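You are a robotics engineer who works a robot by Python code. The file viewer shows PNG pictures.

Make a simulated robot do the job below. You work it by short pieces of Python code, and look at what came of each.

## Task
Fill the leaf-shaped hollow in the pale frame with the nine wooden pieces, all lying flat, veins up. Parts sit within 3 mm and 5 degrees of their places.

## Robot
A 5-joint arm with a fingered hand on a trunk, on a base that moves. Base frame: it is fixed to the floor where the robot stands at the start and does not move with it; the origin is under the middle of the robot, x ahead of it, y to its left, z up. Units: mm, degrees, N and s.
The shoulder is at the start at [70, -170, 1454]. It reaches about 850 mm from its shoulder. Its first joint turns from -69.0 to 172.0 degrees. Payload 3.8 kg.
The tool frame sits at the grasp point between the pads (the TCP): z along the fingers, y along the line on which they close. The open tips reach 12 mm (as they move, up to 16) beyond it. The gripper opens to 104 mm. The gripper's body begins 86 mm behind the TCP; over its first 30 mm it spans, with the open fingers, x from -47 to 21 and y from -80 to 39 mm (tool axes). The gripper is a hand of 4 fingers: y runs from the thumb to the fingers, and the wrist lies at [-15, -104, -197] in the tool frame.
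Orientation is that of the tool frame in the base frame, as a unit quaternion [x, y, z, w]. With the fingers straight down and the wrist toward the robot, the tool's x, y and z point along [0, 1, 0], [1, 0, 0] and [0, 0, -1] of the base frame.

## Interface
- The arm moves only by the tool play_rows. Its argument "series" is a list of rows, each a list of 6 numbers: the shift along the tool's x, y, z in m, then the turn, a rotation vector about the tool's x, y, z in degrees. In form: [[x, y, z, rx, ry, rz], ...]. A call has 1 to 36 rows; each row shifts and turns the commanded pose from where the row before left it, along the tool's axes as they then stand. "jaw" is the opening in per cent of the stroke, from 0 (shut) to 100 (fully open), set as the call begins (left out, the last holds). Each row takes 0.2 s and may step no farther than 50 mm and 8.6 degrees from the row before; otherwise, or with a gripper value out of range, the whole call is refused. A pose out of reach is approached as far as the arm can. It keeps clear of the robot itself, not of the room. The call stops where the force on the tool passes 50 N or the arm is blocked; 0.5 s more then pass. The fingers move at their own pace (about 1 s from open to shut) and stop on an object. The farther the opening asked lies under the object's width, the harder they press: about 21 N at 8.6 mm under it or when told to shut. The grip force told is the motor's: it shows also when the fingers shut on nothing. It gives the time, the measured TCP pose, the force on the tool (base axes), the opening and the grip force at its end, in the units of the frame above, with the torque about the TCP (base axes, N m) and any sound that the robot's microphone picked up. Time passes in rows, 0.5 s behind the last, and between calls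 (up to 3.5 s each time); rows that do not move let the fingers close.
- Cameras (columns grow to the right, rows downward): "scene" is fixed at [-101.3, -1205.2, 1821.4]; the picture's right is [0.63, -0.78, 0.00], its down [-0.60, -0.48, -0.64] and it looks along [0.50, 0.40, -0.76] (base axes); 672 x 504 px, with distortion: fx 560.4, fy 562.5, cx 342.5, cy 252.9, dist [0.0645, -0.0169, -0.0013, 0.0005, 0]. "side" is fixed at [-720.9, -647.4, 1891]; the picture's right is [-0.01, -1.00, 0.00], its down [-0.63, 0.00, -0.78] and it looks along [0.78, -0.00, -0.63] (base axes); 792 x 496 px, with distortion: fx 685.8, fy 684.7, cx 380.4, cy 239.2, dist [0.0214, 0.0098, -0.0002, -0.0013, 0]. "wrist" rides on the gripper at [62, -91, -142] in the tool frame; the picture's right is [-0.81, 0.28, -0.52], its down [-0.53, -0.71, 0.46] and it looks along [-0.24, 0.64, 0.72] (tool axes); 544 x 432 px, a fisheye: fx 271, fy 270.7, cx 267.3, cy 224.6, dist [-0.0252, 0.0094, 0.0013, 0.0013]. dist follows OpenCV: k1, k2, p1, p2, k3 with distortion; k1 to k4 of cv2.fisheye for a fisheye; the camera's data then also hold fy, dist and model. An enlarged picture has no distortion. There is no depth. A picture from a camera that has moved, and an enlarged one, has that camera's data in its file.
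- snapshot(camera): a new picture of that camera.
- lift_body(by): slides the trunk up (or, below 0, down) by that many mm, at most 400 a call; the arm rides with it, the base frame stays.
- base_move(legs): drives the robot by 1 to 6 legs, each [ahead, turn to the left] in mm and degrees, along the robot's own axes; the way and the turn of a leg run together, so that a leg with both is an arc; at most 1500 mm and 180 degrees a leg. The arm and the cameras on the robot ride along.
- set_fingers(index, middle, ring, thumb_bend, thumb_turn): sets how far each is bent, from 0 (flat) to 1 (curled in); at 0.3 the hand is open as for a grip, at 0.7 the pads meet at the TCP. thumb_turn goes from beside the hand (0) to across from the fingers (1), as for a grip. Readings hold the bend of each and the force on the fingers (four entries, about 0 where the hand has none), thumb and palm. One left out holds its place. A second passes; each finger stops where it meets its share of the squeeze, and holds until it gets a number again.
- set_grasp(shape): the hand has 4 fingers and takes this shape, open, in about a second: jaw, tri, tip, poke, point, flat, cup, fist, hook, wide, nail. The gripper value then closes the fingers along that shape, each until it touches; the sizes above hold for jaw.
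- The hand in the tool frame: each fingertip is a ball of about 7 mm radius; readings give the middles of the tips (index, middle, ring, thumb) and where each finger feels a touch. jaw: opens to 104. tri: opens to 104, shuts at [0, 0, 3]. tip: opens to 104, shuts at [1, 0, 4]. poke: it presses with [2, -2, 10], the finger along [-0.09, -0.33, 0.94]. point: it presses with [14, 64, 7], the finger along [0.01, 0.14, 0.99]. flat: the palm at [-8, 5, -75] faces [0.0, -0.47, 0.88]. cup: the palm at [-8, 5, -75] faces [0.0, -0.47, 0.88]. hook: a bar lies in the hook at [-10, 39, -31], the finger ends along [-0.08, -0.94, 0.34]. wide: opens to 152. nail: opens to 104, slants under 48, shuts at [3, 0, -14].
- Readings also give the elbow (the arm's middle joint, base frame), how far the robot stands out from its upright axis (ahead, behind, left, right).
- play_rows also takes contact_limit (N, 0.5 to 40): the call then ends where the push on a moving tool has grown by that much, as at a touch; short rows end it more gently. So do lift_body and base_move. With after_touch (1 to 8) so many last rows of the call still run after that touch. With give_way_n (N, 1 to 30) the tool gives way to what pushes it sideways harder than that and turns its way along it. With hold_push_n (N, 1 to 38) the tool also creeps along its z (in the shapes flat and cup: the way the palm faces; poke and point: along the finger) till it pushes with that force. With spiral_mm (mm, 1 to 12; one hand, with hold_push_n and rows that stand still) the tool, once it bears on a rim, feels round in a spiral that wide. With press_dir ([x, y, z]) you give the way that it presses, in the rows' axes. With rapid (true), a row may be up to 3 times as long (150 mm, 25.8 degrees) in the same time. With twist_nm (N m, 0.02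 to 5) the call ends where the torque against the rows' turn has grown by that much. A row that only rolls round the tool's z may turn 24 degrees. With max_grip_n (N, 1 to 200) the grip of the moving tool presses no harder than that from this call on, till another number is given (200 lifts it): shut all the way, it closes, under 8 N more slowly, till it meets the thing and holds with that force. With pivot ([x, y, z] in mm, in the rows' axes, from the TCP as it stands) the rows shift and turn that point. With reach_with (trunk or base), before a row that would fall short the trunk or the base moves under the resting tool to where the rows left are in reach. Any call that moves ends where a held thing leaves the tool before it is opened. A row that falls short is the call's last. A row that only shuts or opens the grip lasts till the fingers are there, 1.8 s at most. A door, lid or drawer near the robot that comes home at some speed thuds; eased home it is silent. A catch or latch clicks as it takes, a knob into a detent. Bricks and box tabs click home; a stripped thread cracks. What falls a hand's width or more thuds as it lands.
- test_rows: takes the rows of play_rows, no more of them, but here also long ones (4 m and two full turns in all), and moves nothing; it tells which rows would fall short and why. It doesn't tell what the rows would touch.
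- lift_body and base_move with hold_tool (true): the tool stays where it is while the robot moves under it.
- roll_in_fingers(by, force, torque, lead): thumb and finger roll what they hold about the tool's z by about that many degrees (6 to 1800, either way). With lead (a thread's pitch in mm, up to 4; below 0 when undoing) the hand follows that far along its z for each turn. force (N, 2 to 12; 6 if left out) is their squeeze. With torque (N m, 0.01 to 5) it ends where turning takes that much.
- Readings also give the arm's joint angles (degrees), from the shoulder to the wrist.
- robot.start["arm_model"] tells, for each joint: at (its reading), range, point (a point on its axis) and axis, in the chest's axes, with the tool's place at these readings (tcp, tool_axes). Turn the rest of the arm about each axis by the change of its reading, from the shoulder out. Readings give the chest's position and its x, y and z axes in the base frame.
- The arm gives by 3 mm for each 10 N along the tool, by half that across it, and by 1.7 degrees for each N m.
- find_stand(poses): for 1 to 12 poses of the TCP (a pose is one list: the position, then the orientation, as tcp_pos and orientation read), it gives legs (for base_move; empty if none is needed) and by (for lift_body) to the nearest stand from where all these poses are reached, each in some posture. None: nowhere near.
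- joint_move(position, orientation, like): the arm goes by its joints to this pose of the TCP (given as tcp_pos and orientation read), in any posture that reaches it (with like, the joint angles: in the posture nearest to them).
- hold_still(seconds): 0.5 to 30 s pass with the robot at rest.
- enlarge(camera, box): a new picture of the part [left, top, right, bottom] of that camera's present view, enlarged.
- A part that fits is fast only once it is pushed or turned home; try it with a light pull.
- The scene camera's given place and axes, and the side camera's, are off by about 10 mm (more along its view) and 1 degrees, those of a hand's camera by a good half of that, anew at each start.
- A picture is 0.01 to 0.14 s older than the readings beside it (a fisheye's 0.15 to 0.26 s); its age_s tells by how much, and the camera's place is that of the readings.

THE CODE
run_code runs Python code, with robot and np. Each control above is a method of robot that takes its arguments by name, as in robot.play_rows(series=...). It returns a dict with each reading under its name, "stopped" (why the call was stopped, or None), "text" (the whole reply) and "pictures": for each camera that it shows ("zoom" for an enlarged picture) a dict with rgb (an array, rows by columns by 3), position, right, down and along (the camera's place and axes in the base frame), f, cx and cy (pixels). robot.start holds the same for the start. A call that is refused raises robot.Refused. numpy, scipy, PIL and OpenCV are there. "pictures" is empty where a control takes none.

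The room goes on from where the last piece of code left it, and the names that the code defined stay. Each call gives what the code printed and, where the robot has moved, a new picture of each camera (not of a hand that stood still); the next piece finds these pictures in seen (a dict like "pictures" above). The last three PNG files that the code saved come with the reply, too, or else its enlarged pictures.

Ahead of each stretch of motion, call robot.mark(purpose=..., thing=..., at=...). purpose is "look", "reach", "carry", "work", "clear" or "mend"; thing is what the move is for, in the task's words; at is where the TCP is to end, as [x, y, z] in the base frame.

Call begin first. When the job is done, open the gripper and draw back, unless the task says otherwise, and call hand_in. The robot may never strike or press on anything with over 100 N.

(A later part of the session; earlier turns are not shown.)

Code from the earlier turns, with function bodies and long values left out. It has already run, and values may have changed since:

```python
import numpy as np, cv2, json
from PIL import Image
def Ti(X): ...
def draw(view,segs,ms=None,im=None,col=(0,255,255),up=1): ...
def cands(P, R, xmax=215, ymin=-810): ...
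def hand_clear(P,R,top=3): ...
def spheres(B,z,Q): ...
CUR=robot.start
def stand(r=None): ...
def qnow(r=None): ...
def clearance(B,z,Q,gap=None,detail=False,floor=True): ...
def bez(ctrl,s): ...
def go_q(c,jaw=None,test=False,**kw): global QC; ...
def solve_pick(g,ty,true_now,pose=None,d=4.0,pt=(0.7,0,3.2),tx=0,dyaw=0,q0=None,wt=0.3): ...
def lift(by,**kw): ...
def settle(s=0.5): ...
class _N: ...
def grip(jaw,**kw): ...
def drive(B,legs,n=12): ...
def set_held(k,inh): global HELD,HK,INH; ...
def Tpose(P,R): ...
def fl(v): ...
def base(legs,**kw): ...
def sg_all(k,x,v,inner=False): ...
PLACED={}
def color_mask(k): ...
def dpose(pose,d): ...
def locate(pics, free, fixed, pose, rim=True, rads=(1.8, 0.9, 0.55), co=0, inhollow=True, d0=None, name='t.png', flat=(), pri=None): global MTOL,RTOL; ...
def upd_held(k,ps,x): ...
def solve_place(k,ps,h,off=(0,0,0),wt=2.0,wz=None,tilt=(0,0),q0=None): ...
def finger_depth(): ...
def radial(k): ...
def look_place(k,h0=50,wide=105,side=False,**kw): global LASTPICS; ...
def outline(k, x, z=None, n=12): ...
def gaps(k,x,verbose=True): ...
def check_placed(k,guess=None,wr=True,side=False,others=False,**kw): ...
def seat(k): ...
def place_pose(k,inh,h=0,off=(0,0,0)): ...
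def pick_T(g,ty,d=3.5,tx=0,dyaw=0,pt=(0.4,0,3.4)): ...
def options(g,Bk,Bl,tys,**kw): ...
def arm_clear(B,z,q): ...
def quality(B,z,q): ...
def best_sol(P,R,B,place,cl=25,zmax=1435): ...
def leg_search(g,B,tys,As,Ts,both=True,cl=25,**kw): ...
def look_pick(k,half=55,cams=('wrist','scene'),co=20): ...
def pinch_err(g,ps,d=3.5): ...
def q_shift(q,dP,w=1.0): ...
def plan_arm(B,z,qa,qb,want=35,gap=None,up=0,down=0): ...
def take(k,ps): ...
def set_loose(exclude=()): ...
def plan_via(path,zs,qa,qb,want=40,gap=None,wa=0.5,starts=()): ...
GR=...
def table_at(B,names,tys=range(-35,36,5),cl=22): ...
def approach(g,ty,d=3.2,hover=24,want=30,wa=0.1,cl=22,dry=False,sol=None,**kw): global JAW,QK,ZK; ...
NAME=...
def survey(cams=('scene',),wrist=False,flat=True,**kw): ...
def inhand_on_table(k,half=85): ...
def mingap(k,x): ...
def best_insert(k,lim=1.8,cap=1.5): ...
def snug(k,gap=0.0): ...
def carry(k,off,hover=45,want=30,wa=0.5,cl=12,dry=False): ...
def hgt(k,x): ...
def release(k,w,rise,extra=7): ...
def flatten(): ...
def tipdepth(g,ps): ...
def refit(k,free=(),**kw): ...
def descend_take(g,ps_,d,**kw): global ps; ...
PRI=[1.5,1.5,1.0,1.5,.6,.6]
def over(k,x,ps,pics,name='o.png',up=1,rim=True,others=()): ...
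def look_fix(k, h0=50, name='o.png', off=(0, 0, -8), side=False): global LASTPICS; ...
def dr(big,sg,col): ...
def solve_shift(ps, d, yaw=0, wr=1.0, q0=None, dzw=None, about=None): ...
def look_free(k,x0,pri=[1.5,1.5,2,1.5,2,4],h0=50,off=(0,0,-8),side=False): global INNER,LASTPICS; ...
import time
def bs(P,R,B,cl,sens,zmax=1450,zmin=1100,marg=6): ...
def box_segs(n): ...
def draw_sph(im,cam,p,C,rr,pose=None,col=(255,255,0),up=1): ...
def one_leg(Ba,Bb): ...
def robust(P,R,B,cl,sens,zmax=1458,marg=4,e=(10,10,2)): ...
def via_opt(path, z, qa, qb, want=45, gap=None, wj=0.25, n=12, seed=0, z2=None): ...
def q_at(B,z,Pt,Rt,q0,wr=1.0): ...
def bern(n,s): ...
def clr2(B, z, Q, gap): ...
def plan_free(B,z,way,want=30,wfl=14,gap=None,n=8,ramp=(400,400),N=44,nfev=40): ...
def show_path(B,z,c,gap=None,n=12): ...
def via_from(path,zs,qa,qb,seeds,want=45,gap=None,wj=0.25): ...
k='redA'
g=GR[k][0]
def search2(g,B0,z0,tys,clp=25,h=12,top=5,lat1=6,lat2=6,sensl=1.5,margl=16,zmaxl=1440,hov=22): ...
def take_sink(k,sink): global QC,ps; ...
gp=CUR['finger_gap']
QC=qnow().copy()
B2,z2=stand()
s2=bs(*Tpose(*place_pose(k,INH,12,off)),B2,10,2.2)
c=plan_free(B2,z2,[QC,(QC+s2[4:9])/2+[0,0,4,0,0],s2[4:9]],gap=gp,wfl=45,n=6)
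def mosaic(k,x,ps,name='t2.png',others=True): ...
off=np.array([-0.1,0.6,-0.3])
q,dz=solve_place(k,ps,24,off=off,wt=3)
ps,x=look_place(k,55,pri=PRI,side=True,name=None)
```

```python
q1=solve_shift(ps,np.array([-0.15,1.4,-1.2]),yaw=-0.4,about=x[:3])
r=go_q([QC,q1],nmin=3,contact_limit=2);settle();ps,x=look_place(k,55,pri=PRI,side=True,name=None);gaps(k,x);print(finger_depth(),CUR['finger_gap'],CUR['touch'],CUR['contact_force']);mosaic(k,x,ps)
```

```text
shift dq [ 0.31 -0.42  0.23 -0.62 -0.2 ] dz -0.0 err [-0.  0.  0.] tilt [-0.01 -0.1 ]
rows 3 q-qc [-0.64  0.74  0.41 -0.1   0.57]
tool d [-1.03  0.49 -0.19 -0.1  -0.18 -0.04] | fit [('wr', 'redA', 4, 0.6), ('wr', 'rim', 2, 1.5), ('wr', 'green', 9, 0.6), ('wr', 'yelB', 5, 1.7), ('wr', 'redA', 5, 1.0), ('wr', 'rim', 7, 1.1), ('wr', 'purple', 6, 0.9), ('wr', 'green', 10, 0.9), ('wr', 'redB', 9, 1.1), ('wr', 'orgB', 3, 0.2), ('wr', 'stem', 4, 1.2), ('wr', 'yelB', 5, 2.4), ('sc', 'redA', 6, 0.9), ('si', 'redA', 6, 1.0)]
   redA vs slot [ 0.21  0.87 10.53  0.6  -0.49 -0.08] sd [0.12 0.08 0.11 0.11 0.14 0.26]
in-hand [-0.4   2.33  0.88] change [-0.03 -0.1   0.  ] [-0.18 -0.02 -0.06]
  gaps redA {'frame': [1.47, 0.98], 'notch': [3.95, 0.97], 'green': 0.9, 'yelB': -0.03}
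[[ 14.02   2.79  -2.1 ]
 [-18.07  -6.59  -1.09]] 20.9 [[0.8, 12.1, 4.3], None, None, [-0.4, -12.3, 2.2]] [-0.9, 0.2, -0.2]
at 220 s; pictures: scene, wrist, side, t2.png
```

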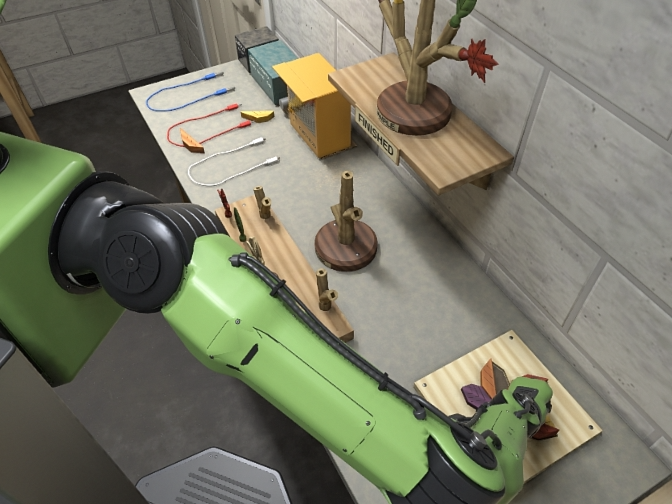

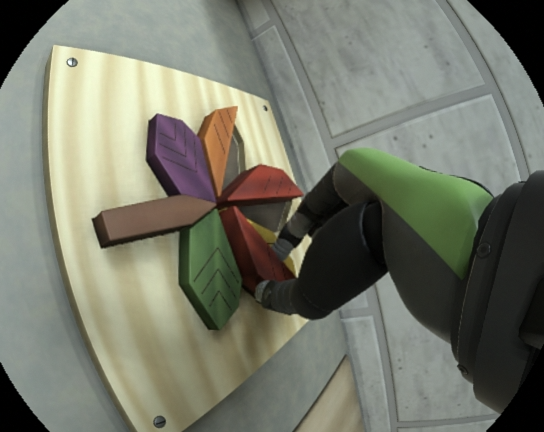

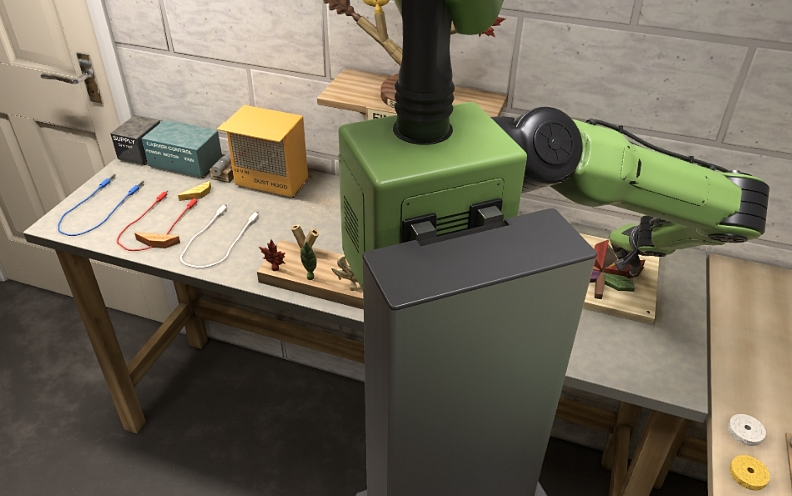

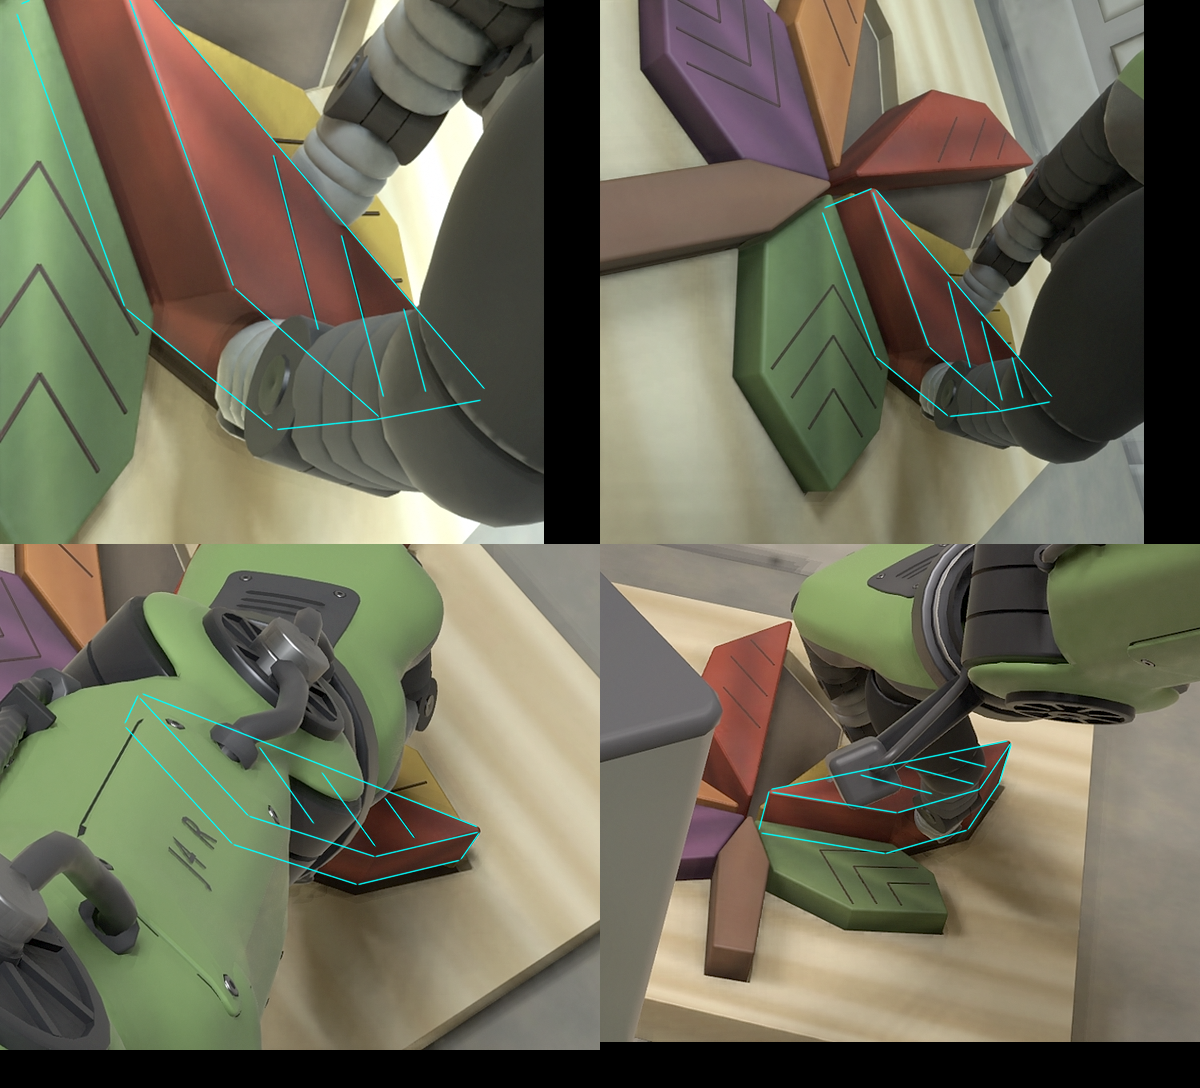

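```python
robot.mark(purpose='clear',thing=NAME[k],at=fl(np.array(CUR['tcp_pos'])+[0,0,55]));r=grip((g['w']+7)/1.04);print(r['text'][-200:]);INH_last=INH;set_held(None,None);settle()
ps,x=look_free(k,seat(k)+[0.2,0.8,0,0.3,0,0],pri=[1.5,1.5,2,1.5,2,3],side=True);mosaic(k,x,ps)
```

```text
{'stopped': None, 'contact_force': [0.6, 0.7, -0.6], 'finger_gap': 31.4, 'grasp_force': 0.1, 'fingertips': [[-0.1, 21.8, 3.0], [-9.5, -3.8, -48.3], [-24.6, -7.4, -56.8], [-0.4, -22.4, 2.0]], 'finger forces': [0.0, 0.0, 0.0, 0.0, 0.1, 0.1]}
, heading: [-69.4, -729.3, 19.8]
stands out: [336.0, 272.0, 309.0, 647.0]
chest position: [-68.9, -727.3, 1411.2]
chest axes: [[0.9405, 0.3397, 0.0], [-0.3397, 0.9405, 0.0003], [0.0001, -0.0003, 1.0]]
tool d [-0.96  0.44 -0.14 -0.11 -0.19 -0.03] | fit [('wr', 'redA', 6, 0.6), ('wr', 'rim', 1, 1.2), ('wr', 'green', 10, 0.7), ('wr', 'yelB', 6, 2.0), ('wr', 'redA', 5, 0.4), ('wr', 'rim', 7, 1.1), ('wr', 'purple', 8, 0.9), ('wr', 'green', 13, 1.1), ('wr', 'redB', 11, 1.1), ('wr', 'orgB', 2, 0.3), ('wr', 'stem', 5, 1.4), ('wr', 'yelB', 6, 2.6), ('sc', 'redA', 4, 0.6), ('si', 'redA', 6, 0.7)]
   redA vs slot [ 0.9   0.77  0.39  0.01  0.05 -0.17] sd [0.15 0.11 0.13 0.18 0.21 0.27]
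bottom corner heights over floor [0.43 0.42 0.36 0.35]
  gaps redA {'frame': [1.88, 1.83], 'notch': [3.77, 1.82], 'green': 2.06, 'yelB': -0.26}
at 222 s; pictures: scene, wrist, side, t2.png
```

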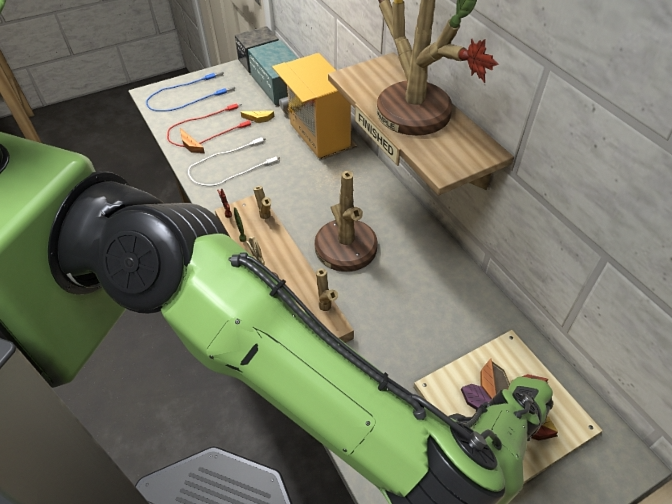

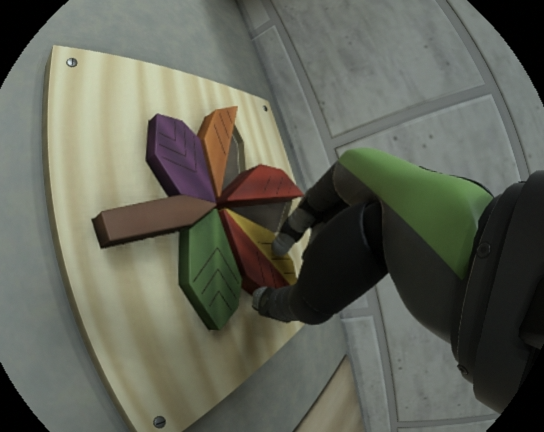

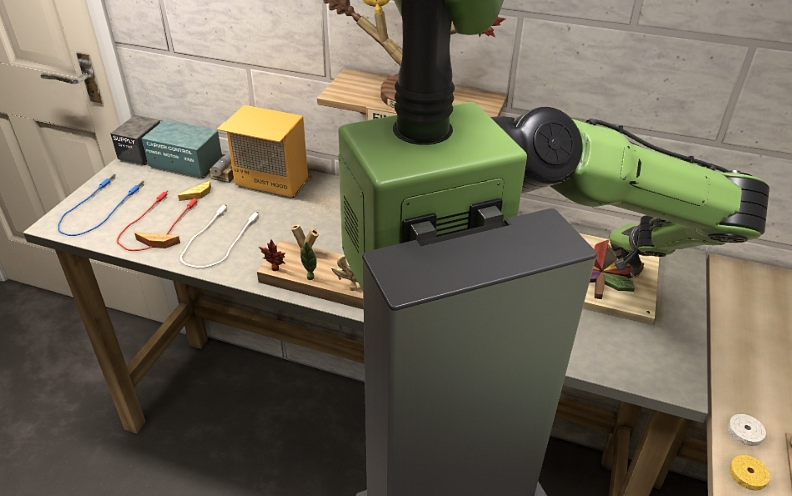

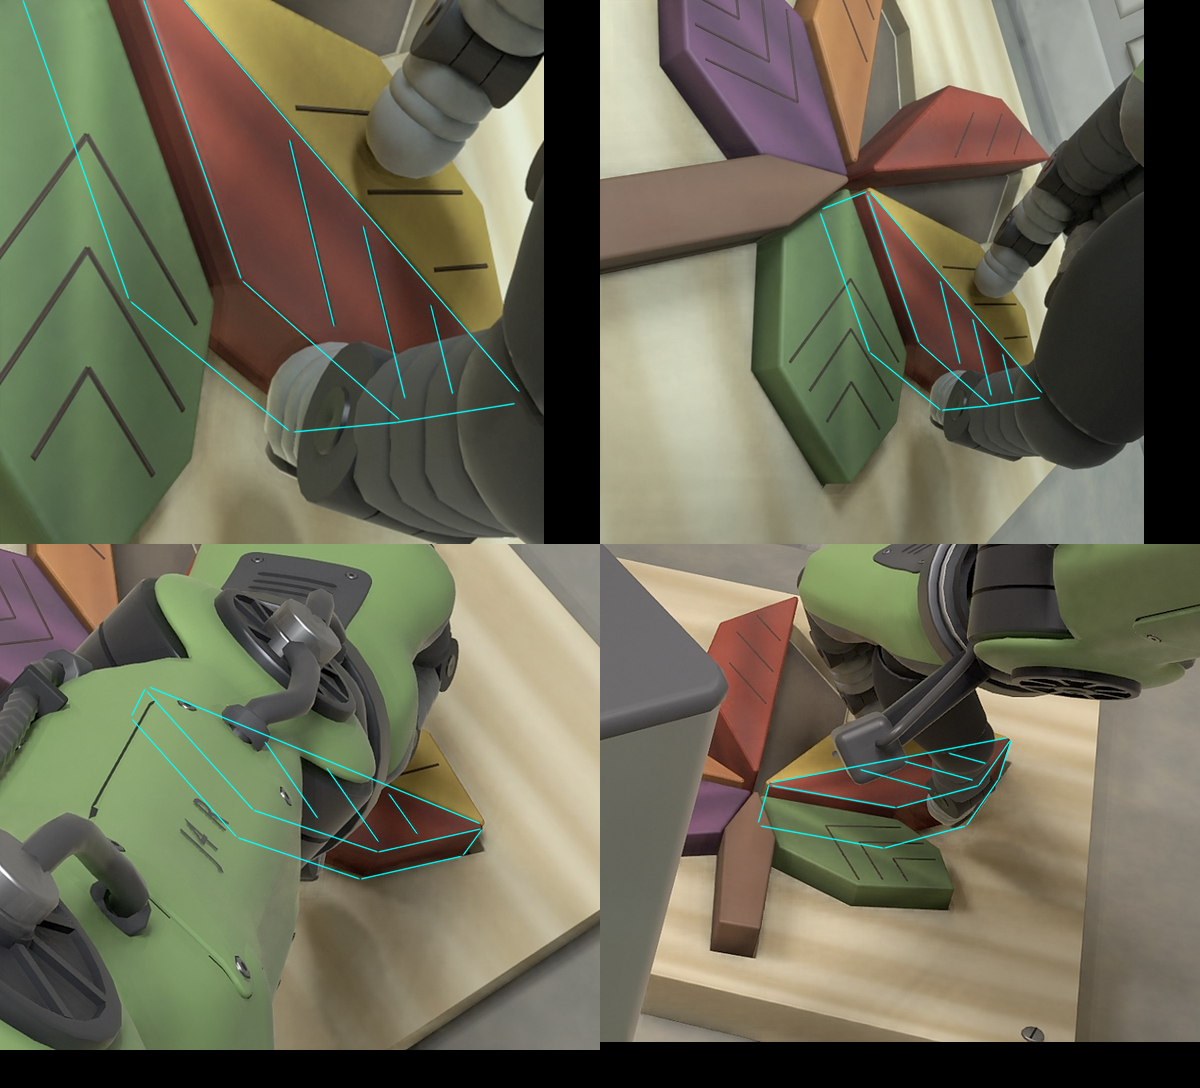

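```python
PLACED[k]=x.copy();flatten();B0,z0=stand()
for k in ('orgA','yelA'):
    set_loose(exclude=[k])
    for gi,g in enumerate(GR[k]):
        print('==',k,gi)
        for ty in (-30,-20,-10,0,10,20,30):
            (P,R),inh=pick_T(g,ty);Pl,Rl=Tpose(*place_pose(k,inh,12))
            a=cands(P,R,xmax=285,ymin=-800);b=cands(Pl,Rl,xmax=285,ymin=-800)
            a=a[(a[:,9]>12)&(a[:,12]>25)&(a[:,10]<2)&(a[:,3]>1130)&(a[:,3]<1445)];b=b[(b[:,9]>14)&(b[:,12]>4)&(b[:,10]<1.5)&(b[:,3]>1150)&(b[:,3]<1445)]
            print(ty,hand_clear(P,R,1),hand_clear(Pl,Rl,1),len(a),len(b),a[np.argmin(a[:,1])][:4] if len(a) else '',b[np.argmax(b[:,1])][:4] if len(b) else '')
```

```text
== orgA 0
-30 [(129, 'p_yelA', 13)] [(30, 'p_redB', 13)] 13970 859 [ 262.66 -571.25  135.92 1358.8 ] [ 281.24 -509.27   21.86 1254.78]
-20 [(129, 'p_yelA', 13)] [(34, 'p_redB', 13)] 9617 340 [ 241.59 -600.71  132.94 1360.8 ] [ 261.72 -582.16   21.17 1229.77]
-10 [(130, 'p_yelA', 13)] [(36, 'p_redB', 13)] 7313 29 [ 253.54 -630.08  131.11 1370.63] [ 259.58 -693.89   22.99 1217.63]
0 [(130, 'p_yelA', 13)] [(35, 'p_redB', 11)] 6065 1 [ 272.87 -660.11  128.89 1364.11] [ 253.59 -799.18   30.04 1208.38]
10 [(131, 'p_yelA', 13)] [(18, 'wall', 2)] 7724 0 [ 280.59 -712.82  133.66 1350.44] 
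20 [(131, 'p_yelA', 13)] [(-15, 'wall', 2)] 11401 0 [ 283.31 -741.7   133.05 1339.57] 
30 [(131, 'p_yelA', 13)] [(-46, 'wall', 2)] 14363 0 [ 277.57 -775.34  133.31 1308.9 ] 
== orgA 1
-30 [(77, 'visor', 2)] [(-50, 'wall', 0)] 1465 0 [ 284.01 -635.78  139.17 1230.83] 
-20 [(87, 'visor', 2)] [(-30, 'wall', 0)] 340 0 [ 284.41 -607.5   127.04 1184.79] 
-10 [(104, 'visor', 2)] [(-7, 'wall', 0)] 141 0 [ 273.61 -501.19  108.25 1164.31] 
0 [(112, 'visor', 0)] [(18, 'wall', 0)] 171 9 [  34.9   354.48   11.36 1402.  ] [ 276.82 -449.26   22.17 1444.55]
10 [(122, 'visor', 0)] [(35, 'p_yelB', 12)] 225 55 [ 135.76  -77.3    29.86 1437.07] [ 281.66 -396.01   16.73 1438.84]
20 [(122, 'p_yelA', 9)] [(28, 'p_redA', 12)] 248 255 [ 176.74 -129.03   39.72 1433.43] [ 278.1  -338.06   10.1  1403.12]
30 [(121, 'p_yelA', 9)] [(19, 'p_redA', 12)] 141 979 [   7.17  109.03   45.74 1427.58] [ 284.61 -292.77    0.02 1358.89]
== yelA 0
-30 [(-11, 'ctrl', 9)] [(31, 'p_orgB', 10)] 0 694  [ 277.67 -249.48    7.61 1364.43]
-20 [(1, 'ctrl', 9)] [(35, 'p_orgB', 10)] 0 563  [ 284.88 -298.05   -1.49 1415.36]
-10 [(13, 'ctrl', 9)] [(37, 'p_orgB', 10)] 0 377  [ 249.07 -388.61   -5.39 1435.15]
0 [(26, 'ctrl', 9)] [(34, 'p_redB', 11)] 499 152 [ 249.22 -191.01   67.31 1399.11] [ 146.22 -553.87    8.38 1435.53]
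10 [(39, 'ctrl', 9)] [(29, 'p_redB', 12)] 638 126 [ 157.   -145.45   74.79 1381.12] [ 271.39 -351.89   40.32 1376.55]
20 [(51, 'ctrl', 9)] [(22, 'p_redB', 12)] 923 389 [  80.97  -83.07   78.64 1360.99] [ 282.09 -320.19   19.57 1268.87]
30 [(59, 'ctrl', 10)] [(14, 'p_redB', 12)] 1298 1024 [   9.72   38.62   74.75 1341.44] [ 281.72 -352.95   13.28 1229.48]
== yelA 1
-30 [(44, 'ctrl', 12)] [(25, 'wall', 2)] 10570 0 [ 273.44 -614.81  115.74 1313.12] 
-20 [(35, 'ctrl', 12)] [(11, 'wall', 2)] 6015 0 [ 278.63 -588.25  100.13 1331.77] 
-10 [(17, 'visor', 4)] [(-4, 'wall', 2)] 0 0  
0 [(-7, 'visor', 3)] [(-19, 'wall', 2)] 0 0  
10 [(-31, 'visor', 3)] [(-33, 'wall', 2)] 0 0  
20 [(-36, 'visor', 2)] [(-48, 'wall', 2)] 0 0  
30 [(-53, 'hood', 2)] [(-61, 'wall', 2)] 0 0
at 222 s; pictures: none, as the robot has not moved
```

```python
k='orgA';set_loose(exclude=[k]);o1=search2(GR[k][0],B0,z0,(-30,-25,-20,-15,-10),top=8,sensl=1.7,margl=12,lat1=12,lat2=12)
k='yelA';set_loose(exclude=[k]);o2=search2(GR[k][0],B0,z0,(0,5,10,15,20,25),top=8,sensl=1.7,margl=12,lat1=12,lat2=12)
```

```text
733 ty -10 leg [129.  80.   4.] [ 212.7  -584.92  121.47 1369.47   24.     42.     44.    -81.24   81.75   33.76    1.93   13.1   128.91] 
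            leg [-149.  -46.    2.] [ 231.7  -728.71   75.39 1395.11  -52.     54.     20.     70.23   37.45   14.      1.55    6.99   35.67]
737 ty -10 leg [129.  80.   4.] [ 212.7  -584.92  121.47 1369.47   24.     42.     44.    -81.24   81.75   33.76    1.93   13.1   128.91] 
            leg [-172.  -42.    4.] [ 239.36 -750.54   79.4  1414.74  -50.     50.     17.     70.01   36.57   15.      1.51    6.81   35.67]
754 ty -15 leg [178.  79.   5.] [ 220.48 -540.61  120.14 1382.85   18.     40.     53.    -88.85   82.05   26.15    1.77   14.24  116.35] 
            leg [-144.  -49.   -6.] [ 239.46 -679.44   70.78 1390.35  -50.     54.     17.     72.16   30.84   15.      1.65    7.28   34.74]
760 ty -15 leg [177.  79.  -5.] [ 230.09 -542.83  120.14 1371.65   18.     40.     56.    -91.85   82.05   23.15    1.9    15.44  101.93] 
            leg [-141.  -49.    4.] [ 239.46 -679.44   70.78 1390.35  -50.     54.     17.     72.16   30.84   15.      1.65    7.28   34.74]
795 ty -20 leg [204.  78.   7.] [ 223.22 -516.18  119.49 1368.87   16.     40.     59.    -96.86   79.57   18.14    1.93   15.78   99.73] 
            leg [-135.  -54.   -7.] [ 236.02 -645.53   65.7  1382.17  -48.     56.     17.     71.84   25.94   15.      1.69    7.34   33.51]
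802 ty -20 leg [169.  83.  -3.] [ 221.4  -550.24  124.34 1385.93   22.     42.     41.    -86.4    78.95   28.6     1.8    11.52  129.35] 
            leg [-101.  -59.   -6.] [ 236.02 -645.53   65.7  1382.17  -48.     56.     17.     71.84   25.94   15.      1.69    7.34   33.51]
837 ty -25 leg [193.  83.   6.] [ 215.52 -526.81  123.87 1381.79   20.     42.     44.    -91.52   76.51   23.48    1.82   12.08  129.08] 
            leg [-134.  -59.    8.] [ 217.1  -654.76   64.75 1390.01  -44.     56.     17.     68.53   22.06   15.      1.62    6.95   31.99]
841 ty -25 leg [218.  81.   8.] [ 219.71 -503.59  122.27 1396.25   16.     40.     50.    -93.5    78.62   21.5     1.64   12.69  129.08] 
            leg [-148.  -58.   -9.] [ 236.49 -644.85   64.33 1402.76  -44.     54.     17.     68.78   19.76   15.      1.53    6.7    31.99]
1706 ty 0 leg [483.  22. 344.] [ 221.57 -113.16   63.3  1431.69   42.     20.     20.    -98.12  154.99   16.88    1.61    8.99   25.79] 
            leg [-165.  -10. -169.] [ 278.31 -342.41   53.3  1391.71  -52.     56.     23.     21.67  121.95   14.      1.7     6.18   34.18]
1709 ty 0 leg [483.  22. 344.] [ 221.57 -113.16   63.3  1431.69   42.     20.     20.    -98.12  154.99   16.88    1.61    8.99   25.79] 
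            leg [-165.   -9. -174.] [ 284.99 -344.54   54.29 1400.26  -50.     54.     20.     23.01  120.18   16.      1.7     5.88   34.18]
1751 ty 5 leg [463.  28. 359.] [ 167.93 -121.57   68.78 1388.12   44.     28.     20.    -99.87  154.36   15.13    1.95    9.42   32.21] 
            leg [-134.  -22. -201.] [ 267.77 -341.24   47.04 1374.91  -52.     62.     29.     22.31  124.42   14.      1.63    6.13   31.72]
1752 ty 5 leg [463.  28. 359.] [ 167.93 -121.57   68.78 1388.12   44.     28.     20.    -99.87  154.36   15.13    1.95    9.42   32.21] 
            leg [-172.  -17. -189.] [ 246.74 -364.36   51.67 1376.98  -52.     60.     26.     22.82  126.58   14.      1.69    6.18   31.73]
1820 ty 10 leg [465.  32. 362.] [ 146.67 -120.36   72.62 1383.99   42.     32.     20.    -97.89  156.68   15.32    1.93    9.09   38.58] 
            leg [-153.  -27. -209.] [ 248.03 -357.66   45.8  1363.82  -50.     64.     29.     25.34  126.97   16.      1.66    6.08   28.5 ]
1821 ty 10 leg [465.  32. 362.] [ 146.67 -120.36   72.62 1383.99   42.     32.     20.    -97.89  156.68   15.32    1.93    9.09   38.58] 
            leg [-135.  -30. -206.] [ 248.55 -343.44   42.52 1345.4   -52.     68.     32.     25.04  128.72   14.      1.66    5.91   28.5 ]
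2133 ty 15 leg [495.  30. 443.] [ 104.35  -49.66   71.16 1390.82   36.     36.     23.    -93.65  155.61   16.39    1.84    8.92   44.85] 
            leg [-146.  -33. -298.] [ 264.97 -338.57   38.6  1345.29  -48.     68.     32.     29.04  126.77   18.      1.65    6.07   25.09]
2135 ty 15 leg [495.  30. 443.] [ 104.35  -49.66   71.16 1390.82   36.     36.     23.    -93.65  155.61   16.39    1.84    8.92   44.85] 
            leg [-152.  -34. -288.] [ 250.11 -339.7    37.15 1326.6   -50.     72.     35.     27.62  130.06   16.      1.66    5.83   25.09]
at 222 s; pictures: none, as the robot has not moved
```

```python
k='orgA';g=GR[k][0];set_loose(exclude=[k]);gap=g['w']+12
for ty in (-10,-14):
  (P,R),inh=pick_T(g,ty);Pl,Rl=Tpose(*place_pose(k,inh,12))
  for leg in ((150,78),(180,78),(210,76),(210,72),(250,72),(250,68)):
    B1=drive(B0,[leg],1)[-1];s=bs(P,R,B1,15,3,zmax=1460)
    if s is None: print(ty,leg,None);continue
    print(ty,leg,s,robust(P,R,B1,18,3))
    best=[]
    for a2 in range(-300,-99,25):
        for t2 in range(-90,-29,3):
            B2=drive(B1,[(a2,t2)],1)[-1]
            if B2[1]<-790 or B2[0]>280: continue
            s2=bs(Pl,Rl,B2,10,1.8,marg=13)
            if s2 is not None: best.append((np.hypot(a2,5*t2)+100*s2[10]-3*min(s2[9],25),a2,t2,s2))
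    best.sort(key=lambda b:b[0])
    for b_ in best[:2]: print('       ',b_[1:3],b_[3],robust(Pl,Rl,b_[3][:3],10,2.4,e=(6,6,1.2)))
```

```text
-10 (150, 78) [ 222.63 -566.43  119.05 1358.43   20.31   40.56   55.45  -88.43   82.67   26.57    2.03   16.21   94.75] (7, (1325, 1410))
        (-200, -42) [ 250.02 -760.05   77.05 1436.9   -51.18   50.67   26.72   62.19   35.43   14.82    1.18    5.9    35.66] (8, (1428, 1446))
        (-200, -45) [ 244.87 -760.05   74.05 1431.66  -52.61   53.96   32.57   58.68   36.35   13.39    1.09    5.66   35.66] (9, (1422, 1441))
-10 (180, 78) [ 227.43 -539.11  119.05 1396.94   15.08   38.56   56.85  -85.8    86.55   29.2     1.57   14.32  112.11] (9, (1333, 1442))
        (-225, -42) [ 258.24 -756.93   77.05 1443.16  -51.16   49.66   27.07   61.82   34.42   14.84    1.14    5.82   35.66] (9, (1432, 1452))
        (-225, -45) [ 252.44 -756.94   74.05 1437.28  -52.64   53.02   32.92   58.35   35.41   13.36    1.06    5.61   35.66] (9, (1428, 1446))
-10 (210, 76) [ 235.7  -511.63  117.05 1390.16   10.44   37.46   67.55  -91.65   88.02   23.35    1.6    15.75   87.37] (9, (1321, 1440))
        (-250, -42) [ 261.47 -754.71   75.05 1444.92  -52.19   51.02   31.48   59.03   34.2    13.81    1.05    5.63   35.66] (9, (1436, 1454))
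        (-225, -42) [ 258.89 -730.4    75.05 1427.59  -52.19   50.99   25.45   65.05   34.18   13.81    1.24    6.08   35.66] (7, (1418, 1438))
-10 (210, 72) None
-10 (250, 72) [ 251.08 -475.1   113.05 1330.65    7.26   37.32   87.75 -106.92   86.72    8.08    2.21   19.83   18.99] (5, (1331, 1395))
        (-250, -39) [ 266.27 -719.83   74.05 1428.22  -52.7    50.9    26.16   65.14   33.29   13.3     1.22    6.04   35.66] (8, (1419, 1438))
        (-275, -39) [ 267.79 -744.3    74.05 1444.76  -52.69   51.03   32.1    59.2    33.42   13.31    1.04    5.61   35.66] (9, (1436, 1454))
-10 (250, 68) None
-14 (150, 78) [ 222.63 -566.43  119.05 1318.03   22.71   42.35   58.78  -96.71   77.93   18.29    2.78   20.47   69.14] (5, (1318, 1383))
        (-200, -45) [ 244.87 -760.05   74.05 1449.51  -49.23   51.32   30.73   56.69   31.28   16.77    1.07    5.54   34.94] (8, (1440, 1457))
        (-175, -45) [ 242.09 -735.85   74.05 1432.54  -49.24   51.43   24.77   62.66   31.39   16.76    1.24    5.96   34.94] (7, (1423, 1442))
-14 (180, 78) [ 227.43 -539.11  119.05 1368.93   17.16   39.72   58.68  -92.43   82.41   22.57    1.91   16.     94.64] (8, (1317, 1421))
        (-200, -45) [ 249.66 -732.73   74.05 1438.14  -49.19   50.5    24.89   62.5    30.45   16.81    1.21    5.89   34.94] (7, (1429, 1448))
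        (-200, -48) [ 244.52 -732.55   71.05 1433.16  -50.72   53.7    31.12   58.74   31.36   15.28    1.11    5.65   34.94] (9, (1423, 1443))
-14 (210, 76) [ 235.7  -511.63  117.05 1364.35   12.8    38.44   68.75  -97.9    83.88   17.1     1.92   17.37   71.27] (8, (1314, 1421))
        (-225, -42) [ 258.89 -730.4    75.05 1444.91  -48.54   48.57   22.83   63.64   29.28   17.46    1.22    5.89   34.94] (5, (1436, 1455))
        (-225, -45) [ 253.1  -730.2    72.05 1440.29  -50.22   51.76   29.36   59.69   30.19   15.78    1.12    5.67   34.94] (9, (1430, 1450))
-14 (210, 72) None
-14 (250, 72) None
-14 (250, 68) None
at 222 s; pictures: none, as the robot has not moved
```

```python
ty=-10;(P,R),inh=pick_T(g,ty);legs=[(185,79)];path=drive(B0,legs,26);B1=path[-1];s=bs(P,R,B1,15,3,zmax=1460);print(s);qk,zk=s[4:9],s[3];QC=qnow().copy();t0=time.time()
seeds=[np.array(q_,float) for q_ in ([-30,50,128,-100,80],[-10,35,125,-90,60],[-45,64,133,-100,77])]
qv=via_from(path,z0,QC,qk,seeds,want=48,gap=gap,wj=0.15);print(time.time()-t0)
c1=plan_free(B0,z0,[QC,q_shift(QC,[0,0,30]),(QC+qv)/2+[0,0,5,0,0],qv],gap=gap,want=40,wfl=60,n=7,ramp=(0.9,0.6));show_path(B0,z0,c1,gap,14)
```

```text
[ 226.7  -534.65  120.05 1417.61   14.31   38.13   53.11  -82.07   87.96   32.93    1.4    12.96  129.84]
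1082 [  -5.84   26.23  138.   -109.     -1.41] tcp start [ 670.95 -709.58 1052.74] end [ 323.24  -72.3  1052.74] [(48, 'leaves', 26, 16), (48, 'trunk', 28, 7), (58, 'tr', 26, 6)]
1302 [   1.39    8.12  135.33 -106.85  -18.99] tcp start [ 644.23 -605.26 1051.86] end [ 215.75  -78.62 1051.86] [(48, 'b1', 26, 0), (48, 'leaves', 19, 10), (70, 'b2', 27, 0)]
10.524832963943481
free path: len 369 [('p_yelB', -3, 0), ('p_redA', 7, 0), ('p_green', 12, 0), ('p_redB', 21, 0), ('p_orgB', 39, 0)] floor 17
    [ 822. -979.  896.] [-42.  66.  79.  -9.  53.] p_yelB -3 floor 11
    [ 826. -979.  905.] [-41.  66.  84. -21.  51.] p_yelB 6 floor 20
    [ 828. -978.  918.] [-40.  66.  89. -33.  48.] p_yelB 17 floor 32
    [ 826. -972.  931.] [-38.  66.  93. -43.  44.] p_yelB 30 floor 45
    [ 820. -960.  944.] [-36.  64.  98. -53.  41.] p_yelB 43 floor 57
    [ 809. -941.  955.] [-33.  62. 103. -62.  37.] p_redB 50 floor 68
    [ 795. -915.  966.] [-30.  59. 108. -69.  32.] p_redB 61 floor 78
    [ 779. -886.  976.] [-26.  55. 113. -76.  28.] p_orgB 73 floor 88
    [ 762. -855.  987.] [-23.  51. 118. -82.  23.] p_purple 89 floor 99
    [ 744. -823.  999.] [-20.  47. 123. -88.  18.] p_purple 110 floor 110
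    [ 726. -793. 1012.] [-16.  42. 127. -93.  13.] leaves 116 floor 124
    [ 708. -765. 1025.] [-13.  37. 131. -99.   8.] shelf 122 floor 143
    [ 690. -737. 1038.] [  -9.   32.  135. -104.    3.] shelf 119 floor 166
    [ 671. -710. 1053.] [  -6.   26.  138. -109.   -1.] b2 108 floor 181
at 222 s; pictures: none, as the robot has not moved
```

```python
seeds=[np.array(q_,float) for q_ in ([-20,40,135,-105,60],[-5,30,138,-105,70],[-15,45,138,-100,90],[5,35,138,-109,40])]
t0=time.time();qv2=via_from(path,z0,QC,qk,seeds,want=45,gap=gap,wj=0.4);print(time.time()-t0)
for q5 in (0,20,40,60,80):
    q=qv.copy();q[4]=q5;print(q5,clearance(path,z0,np.tile(q,(len(path),1)),gap,True),spheres(path[0],z0,q)[2][0])
```

```text
1444 [-36.79  64.34 137.6  -48.87  51.46] tcp start [ 681.99 -682.96 1050.19] end [ 299.23  -56.39 1050.19] [(45, 'leaves', 27, 15), (45, 'sample', 19, 16), (45, 'trunk', 12, 8)]
1444 [-36.8   64.34 137.59 -48.86  51.52] tcp start [ 681.96 -682.92 1050.19] end [ 299.18  -56.4  1050.19] [(45, 'leaves', 27, 15), (45, 'sample', 19, 16), (45, 'trunk', 12, 8)]
14.756587028503418
0 [(48, 'leaves', 26, 16), (48, 'trunk', 28, 7), (58, 'tr', 26, 6)] [ 670.6  -708.74 1052.48]
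20 [(45, 'trunk', 28, 7), (48, 'leaves', 26, 15), (51, 'b1', 27, 5)] [ 667.61 -695.99 1050.05]
40 [(41, 'trunk', 13, 7), (47, 'b1', 27, 4), (49, 'leaves', 26, 15)] [ 668.44 -682.7  1050.17]
60 [(36, 'trunk', 13, 7), (51, 'b1', 27, 3), (52, 'leaves', 26, 15)] [ 672.99 -670.46 1052.82]
80 [(31, 'trunk', 28, 7), (55, 'leaves', 19, 12), (55, 'tr', 26, 6)] [ 680.72 -660.76 1057.69]
at 222 s; pictures: none, as the robot has not moved
```

```python
qv[4]=28;print(clearance(path,z0,np.tile(qv,(len(path),1)),gap,True))
c1=plan_free(B0,z0,[QC,q_shift(QC,[0,0,30]),(QC+qv)/2+[0,0,5,0,0],qv],gap=gap,want=40,wfl=60,n=7,ramp=(0.93,0.6));show_path(B0,z0,c1,gap,8)
Q=bez(c1,np.linspace(0,0.2,8));print(spheres(B0,z0,Q)[2]-spheres(B0,z0,Q)[2][0])
JAW=gap/1.04
robot.mark(purpose='clear',thing=NAME['redA'],at=fl(Ti(spheres(B0,z0,qv)[2][0])))
r=go_q(c1,jaw=JAW);assert not r['stopped'];QC=qnow().copy();zz=stand()[1];cl_=clearance(path,zz,np.tile(QC,(len(path),1)),gap,True);print(zz,cl_);assert cl_[0][0]>35
robot.mark(purpose='reach',thing=NAME[k],at=fl(Ti(P)))
base(legs);settle();B1,z1=stand();s=bs(P,R,B1,15,3,zmax=1470);print(s,'hover',z1-s[3])
```

```text
[(43, 'trunk', 28, 7), (48, 'leaves', 26, 15), (50, 'b1', 27, 4)]
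free path: len 384 [('p_yelB', -3, 0), ('p_redA', 7, 0), ('p_green', 12, 0), ('p_redB', 21, 0), ('p_orgB', 39, 0)] floor 17
    [ 822. -979.  896.] [-42.  66.  79.  -9.  53.] p_yelB -3 floor 11
    [ 828. -979.  915.] [-40.  67.  88. -32.  52.] p_yelB 15 floor 30
    [ 822. -965.  939.] [-36.  65.  96. -51.  50.] p_yelB 40 floor 54
    [ 802. -925.  959.] [-31.  61. 105. -66.  47.] p_redB 55 floor 74
    [ 772. -866.  977.] [-25.  54. 115. -79.  42.] p_orgB 80 floor 92
    [ 738. -804.  999.] [-19.  46. 124. -90.  37.] leaves 112 floor 114
    [ 703. -746. 1023.] [ -13.   36.  132. -100.   32.] shelf 120 floor 149
    [ 667. -691. 1050.] [  -6.   26.  138. -109.   28.] leaves 92 floor 181
[[ 0.    0.    0.  ]
 [ 1.38  0.28  2.78]
 [ 2.85  0.03  6.23]
 [ 4.2  -0.35 10.23]
 [ 5.26 -0.51 14.64]
 [ 5.9  -0.19 19.34]
 [ 6.    0.82 24.19]
 [ 5.51  2.69 29.08]]
rows 16 q-qc [ 0.14 -0.13 -0.1  -0.2   0.2 ]
1411.2 [(44, 'trunk', 28, 7), (48, 'leaves', 26, 15), (49, 'b1', 27, 4)]
base: stopped None stand [ 226.18 -533.84  120.41] 1409.6 gap 36.0 clock 229.9 q-qc [-0.2  0.1  0.   0.3 -0.2]
[ 225.97 -533.6   120.42 1424.19   14.21   38.03   51.59  -80.69   88.35   34.31    1.34   12.51  129.84] hover -14.593884773849595
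at 230 s; pictures: scene, wrist, side
```

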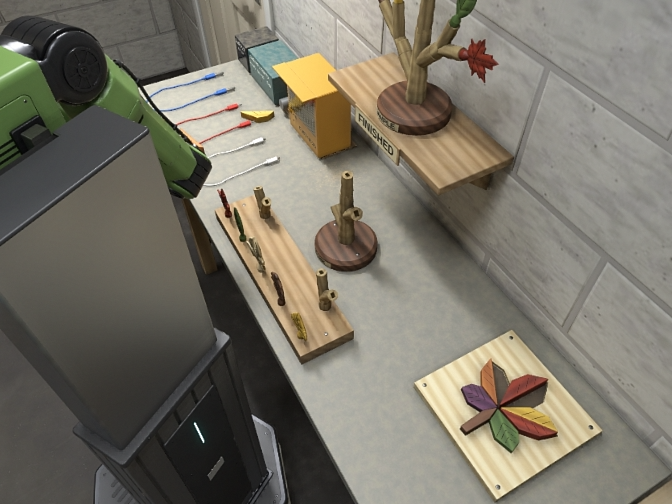

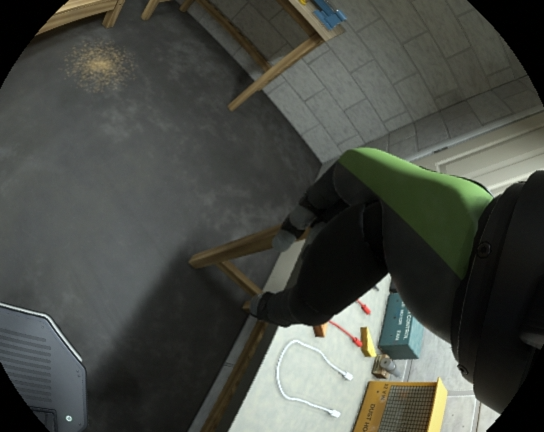

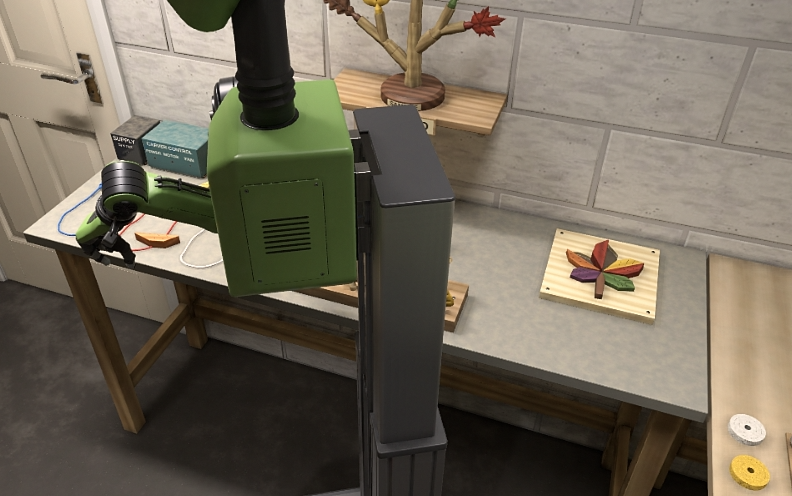

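```python
survey(('scene','side'),name='s.png');flatten();set_loose(exclude=[k]);qk,zk=s[4:9],s[3]
lift(zk+30-z1);B1,z1=stand();QC=qnow().copy()
c2=plan_free(B1,z1,[QC,(QC+qk)/2+[0,0,6,0,0],qk],gap=gap,want=45,wfl=45,n=6);show_path(B1,z1,c2,gap,8)
go_q(c2);settle();ps=look_pick(k,half=75);pinch_err(g,ps)
```

```text
tool d [0. 0. 0. 0. 0. 0.] | fit [('sc', 'purple', 10, 0.4), ('sc', 'green', 11, 0.6), ('sc', 'redB', 9, 0.5), ('sc', 'orgB', 6, 0.7), ('sc', 'stem', 4, 1.5), ('sc', 'yelB', 6, 1.7), ('sc', 'redA', 5, 0.3), ('si', 'purple', 10, 0.5), ('si', 'green', 10, 0.6), ('si', 'redB', 9, 0.7), ('si', 'orgB', 5, 1.0), ('si', 'stem', 4, 1.6), ('si', 'yelB', 6, 2.0), ('si', 'redA', 5, 0.4)]
   purple vs slot [ 0.37  0.35 -0.01  1.28 -0.    0.  ] sd [0.05 0.04 0.04 0.11 0.03 0.03]
   green vs slot [-0.5  -0.38  0.02  0.15  0.   -0.01] sd [0.05 0.03 0.04 0.1  0.03 0.03]
   redB vs slot [-0.01  0.47 -0.02 -0.06  0.    0.  ] sd [0.07 0.03 0.04 0.05 0.03 0.03]
   orgB vs slot [-0.07  0.12 -0.    0.28  0.   -0.01] sd [0.06 0.07 0.05 0.09 0.03 0.03]
   stem vs slot [ 0.62  0.13 -0.    0.04 -0.    0.  ] sd [0.15 0.06 0.05 0.09 0.03 0.03]
   yelB vs slot [ 0.03  0.59 -0.03 -0.64  0.01  0.  ] sd [0.07 0.06 0.05 0.09 0.03 0.03]
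   redA vs slot [ 1.23  0.77  0.01 -0.08 -0.    0.  ] sd [0.06 0.08 0.05 0.09 0.03 0.03]
  gaps purple {'frame': [0.82, 0.2, 0.15, 0.14], 'notch': [1.45, 0.54], 'orgB': 0.3, 'stem': 1.02}
  gaps green {'frame': [0.4, 0.2, 0.18, 0.22], 'notch': [0.85, 0.71], 'stem': 1.52, 'redA': 2.33}
  gaps redB {'frame': [0.43, 0.24], 'notch': [3.44, 0.26], 'orgB': 3.01, 'yelB': 3.04}
  gaps orgB {'frame': [0.34, 0.42], 'notch': [3.32, 0.63], 'purple': 0.3, 'redB': 3.01}
  gaps stem {'frame': [0.97, 1.18, 0.35], 'notch': [1.01, 0.36], 'purple': 1.02, 'green': 1.52}
  gaps yelB {'frame': [0.99, 0.46], 'notch': [3.47, 0.44], 'redB': 3.04, 'redA': -0.6}
  gaps redA {'frame': [1.96, 2.04], 'notch': [3.68, 2.09], 'green': 2.33, 'yelB': -0.6}
lift 44.6 stopped None tcp [255.8, -172.7, 1092.3] F [0.2, -0.2, 0.1] chest z 1455.1 q-qc [-0.2  0.1 -0.1  0.4 -0.2]
free path: len 354 [('leaves', 117, 0), ('p_yelA', 135, 79), ('b3', 169, 14), ('b4', 169, 4), ('rack', 210, 0)] floor 46
    [ 300.  -70. 1093.] [  -6.   26.  138. -109.   28.] leaves 117 floor 233
    [ 336.  -44. 1060.] [  -5.   30.  127. -108.   36.] leaves 121 floor 242
    [ 373.  -19. 1029.] [  -3.   32.  116. -106.   44.] leaves 127 floor 193
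    [ 411.    3. 1000.] [  -1.   34.  104. -103.   53.] leaves 133 floor 146
    [450.  25. 973.] [   2.   36.   91. -100.   61.] leaves 139 floor 107
    [489.  44. 949.] [  6.  37.  79. -95.  70.] leaves 147 floor 81
    [527.  61. 927.] [ 10.  38.  65. -88.  79.] leaves 156 floor 60
    [561.  72. 904.] [ 14.  38.  52. -81.  88.] p_yelA 135 floor 38
rows 14 q-qc [ 0.09 -0.03  0.41 -0.51  0.25]
tool d [ 0.61  1.12 -0.49 -0.02 -0.05  0.07] | fit [('wr', 'orgA', 7, 0.5)]
tips in grip frame (x along, y across, z below top): [[1.1, 25.3, -27.0], [1.6, -27.6, -28.4]] half width 12.6
at 235 s; pictures: scene, wrist, side, s.png, t.png
```

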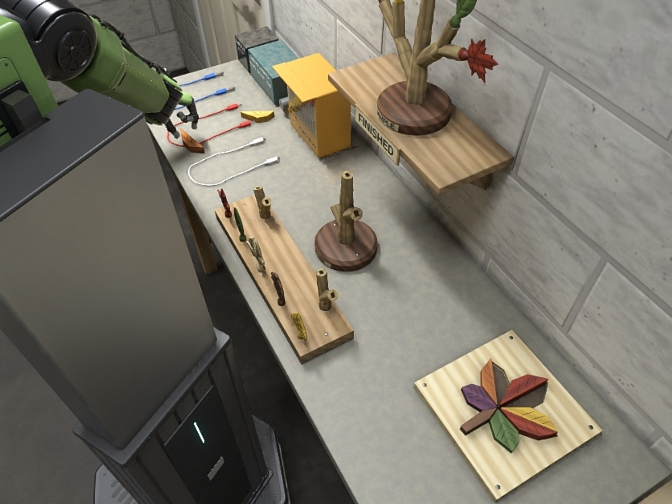

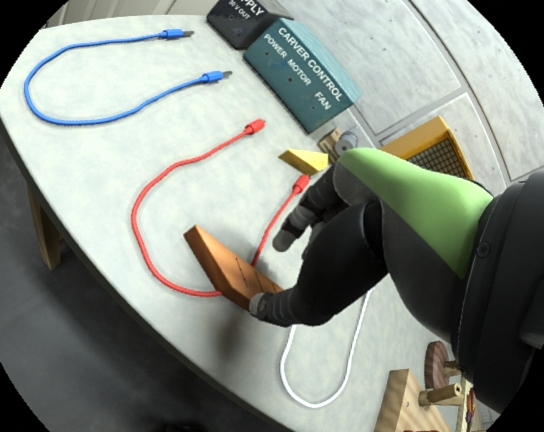

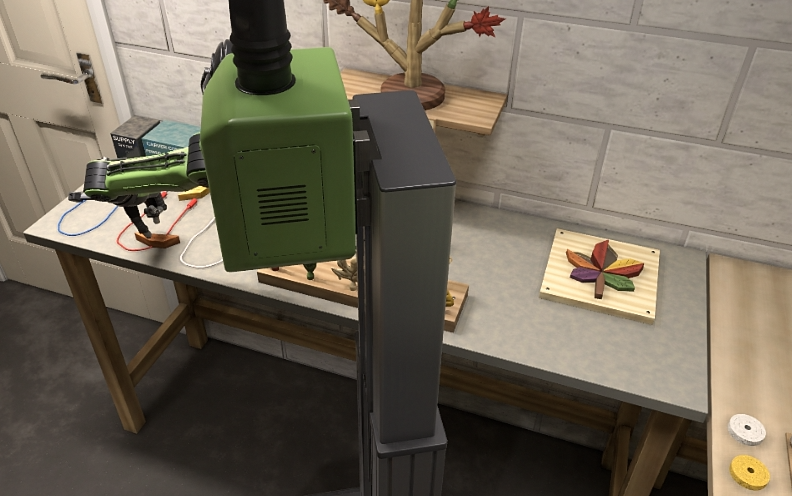

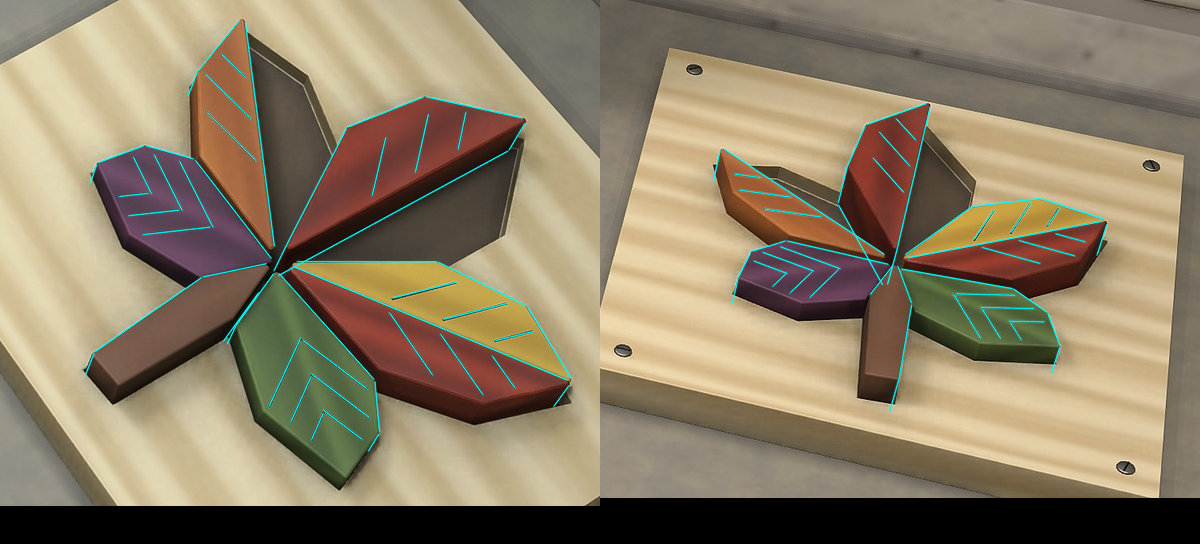

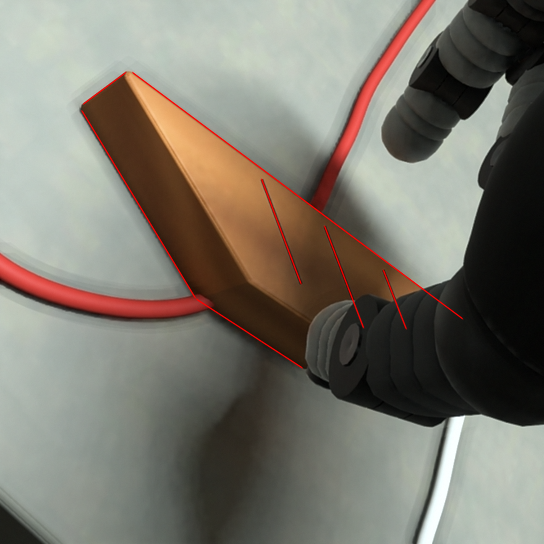

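```python
q,dz=solve_pick(g,ty,ps,d=3.8)
go_q([QC,q],nmin=2);r=lift(dz+0.5);settle();ps=look_pick(k,half=75,co=0);pinch_err(g,ps);dd=tipdepth(g,ps);print(dd)
assert 1.5<dd<6.5
take_sink(k,float(np.clip(4.0-dd,-1.5,1.8)) if abs(4.0-dd)>0.5 else 0.0)
```

```text
pick: dq [-0.39 -0.06  0.13  0.19  0.05] dz -29.8 ang err [ 0.   -0.12  0.  ]
rows 2 q-qc [-0.22  0.02  0.38 -0.    0.  ]
lift -29.3 stopped None tcp [549.8, -136.7, 873.8] F [-0.4, 0.0, 0.6] chest z 1426.2 q-qc [-0.22  0.02  0.48 -0.1   0.1 ]
tool d [ 0.67  0.06 -0.77 -0.13 -0.02  0.12] | fit [('wr', 'orgA', 6, 0.5)]
tips in grip frame (x along, y across, z below top): [[-1.1, 26.7, 4.9], [-1.0, -26.2, 3.6]] half width 12.6
4.253576299906172
tool d [-0.01 -0.   -0.45 -0.05 -0.08  0.  ] | fit [('wr', 'orgA', 6, 0.5), ('wr', 'orgA', 5, 0.4)]
   orgA pose [ 552.5  -136.2   873.46  -74.82    0.      0.  ] sd [0.61 0.61 0.05 0.2  0.03 0.03]
in-hand [ 0.35  1.8  -1.25] change [ 0.14  0.8  -0.49] [0.13 0.04 0.24]
fingers in piece frame [[6.8, 13.4, -5.3], [-6.7, -18.9, -4.4]]
{'finger_gap': 20.6, 'grasp_force': 8.1, 'finger forces': [7.1, 0.0, 0.0, 0.0, 7.1, 0.0], 'touch': [[-0.3, 12.9, 4.2], None, None, [-1.0, -13.8, 2.5]], 'contact_force': [1.0, -0.2, 0.2]}
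at 240 s; pictures: scene, wrist, side, t.png, h.png
```

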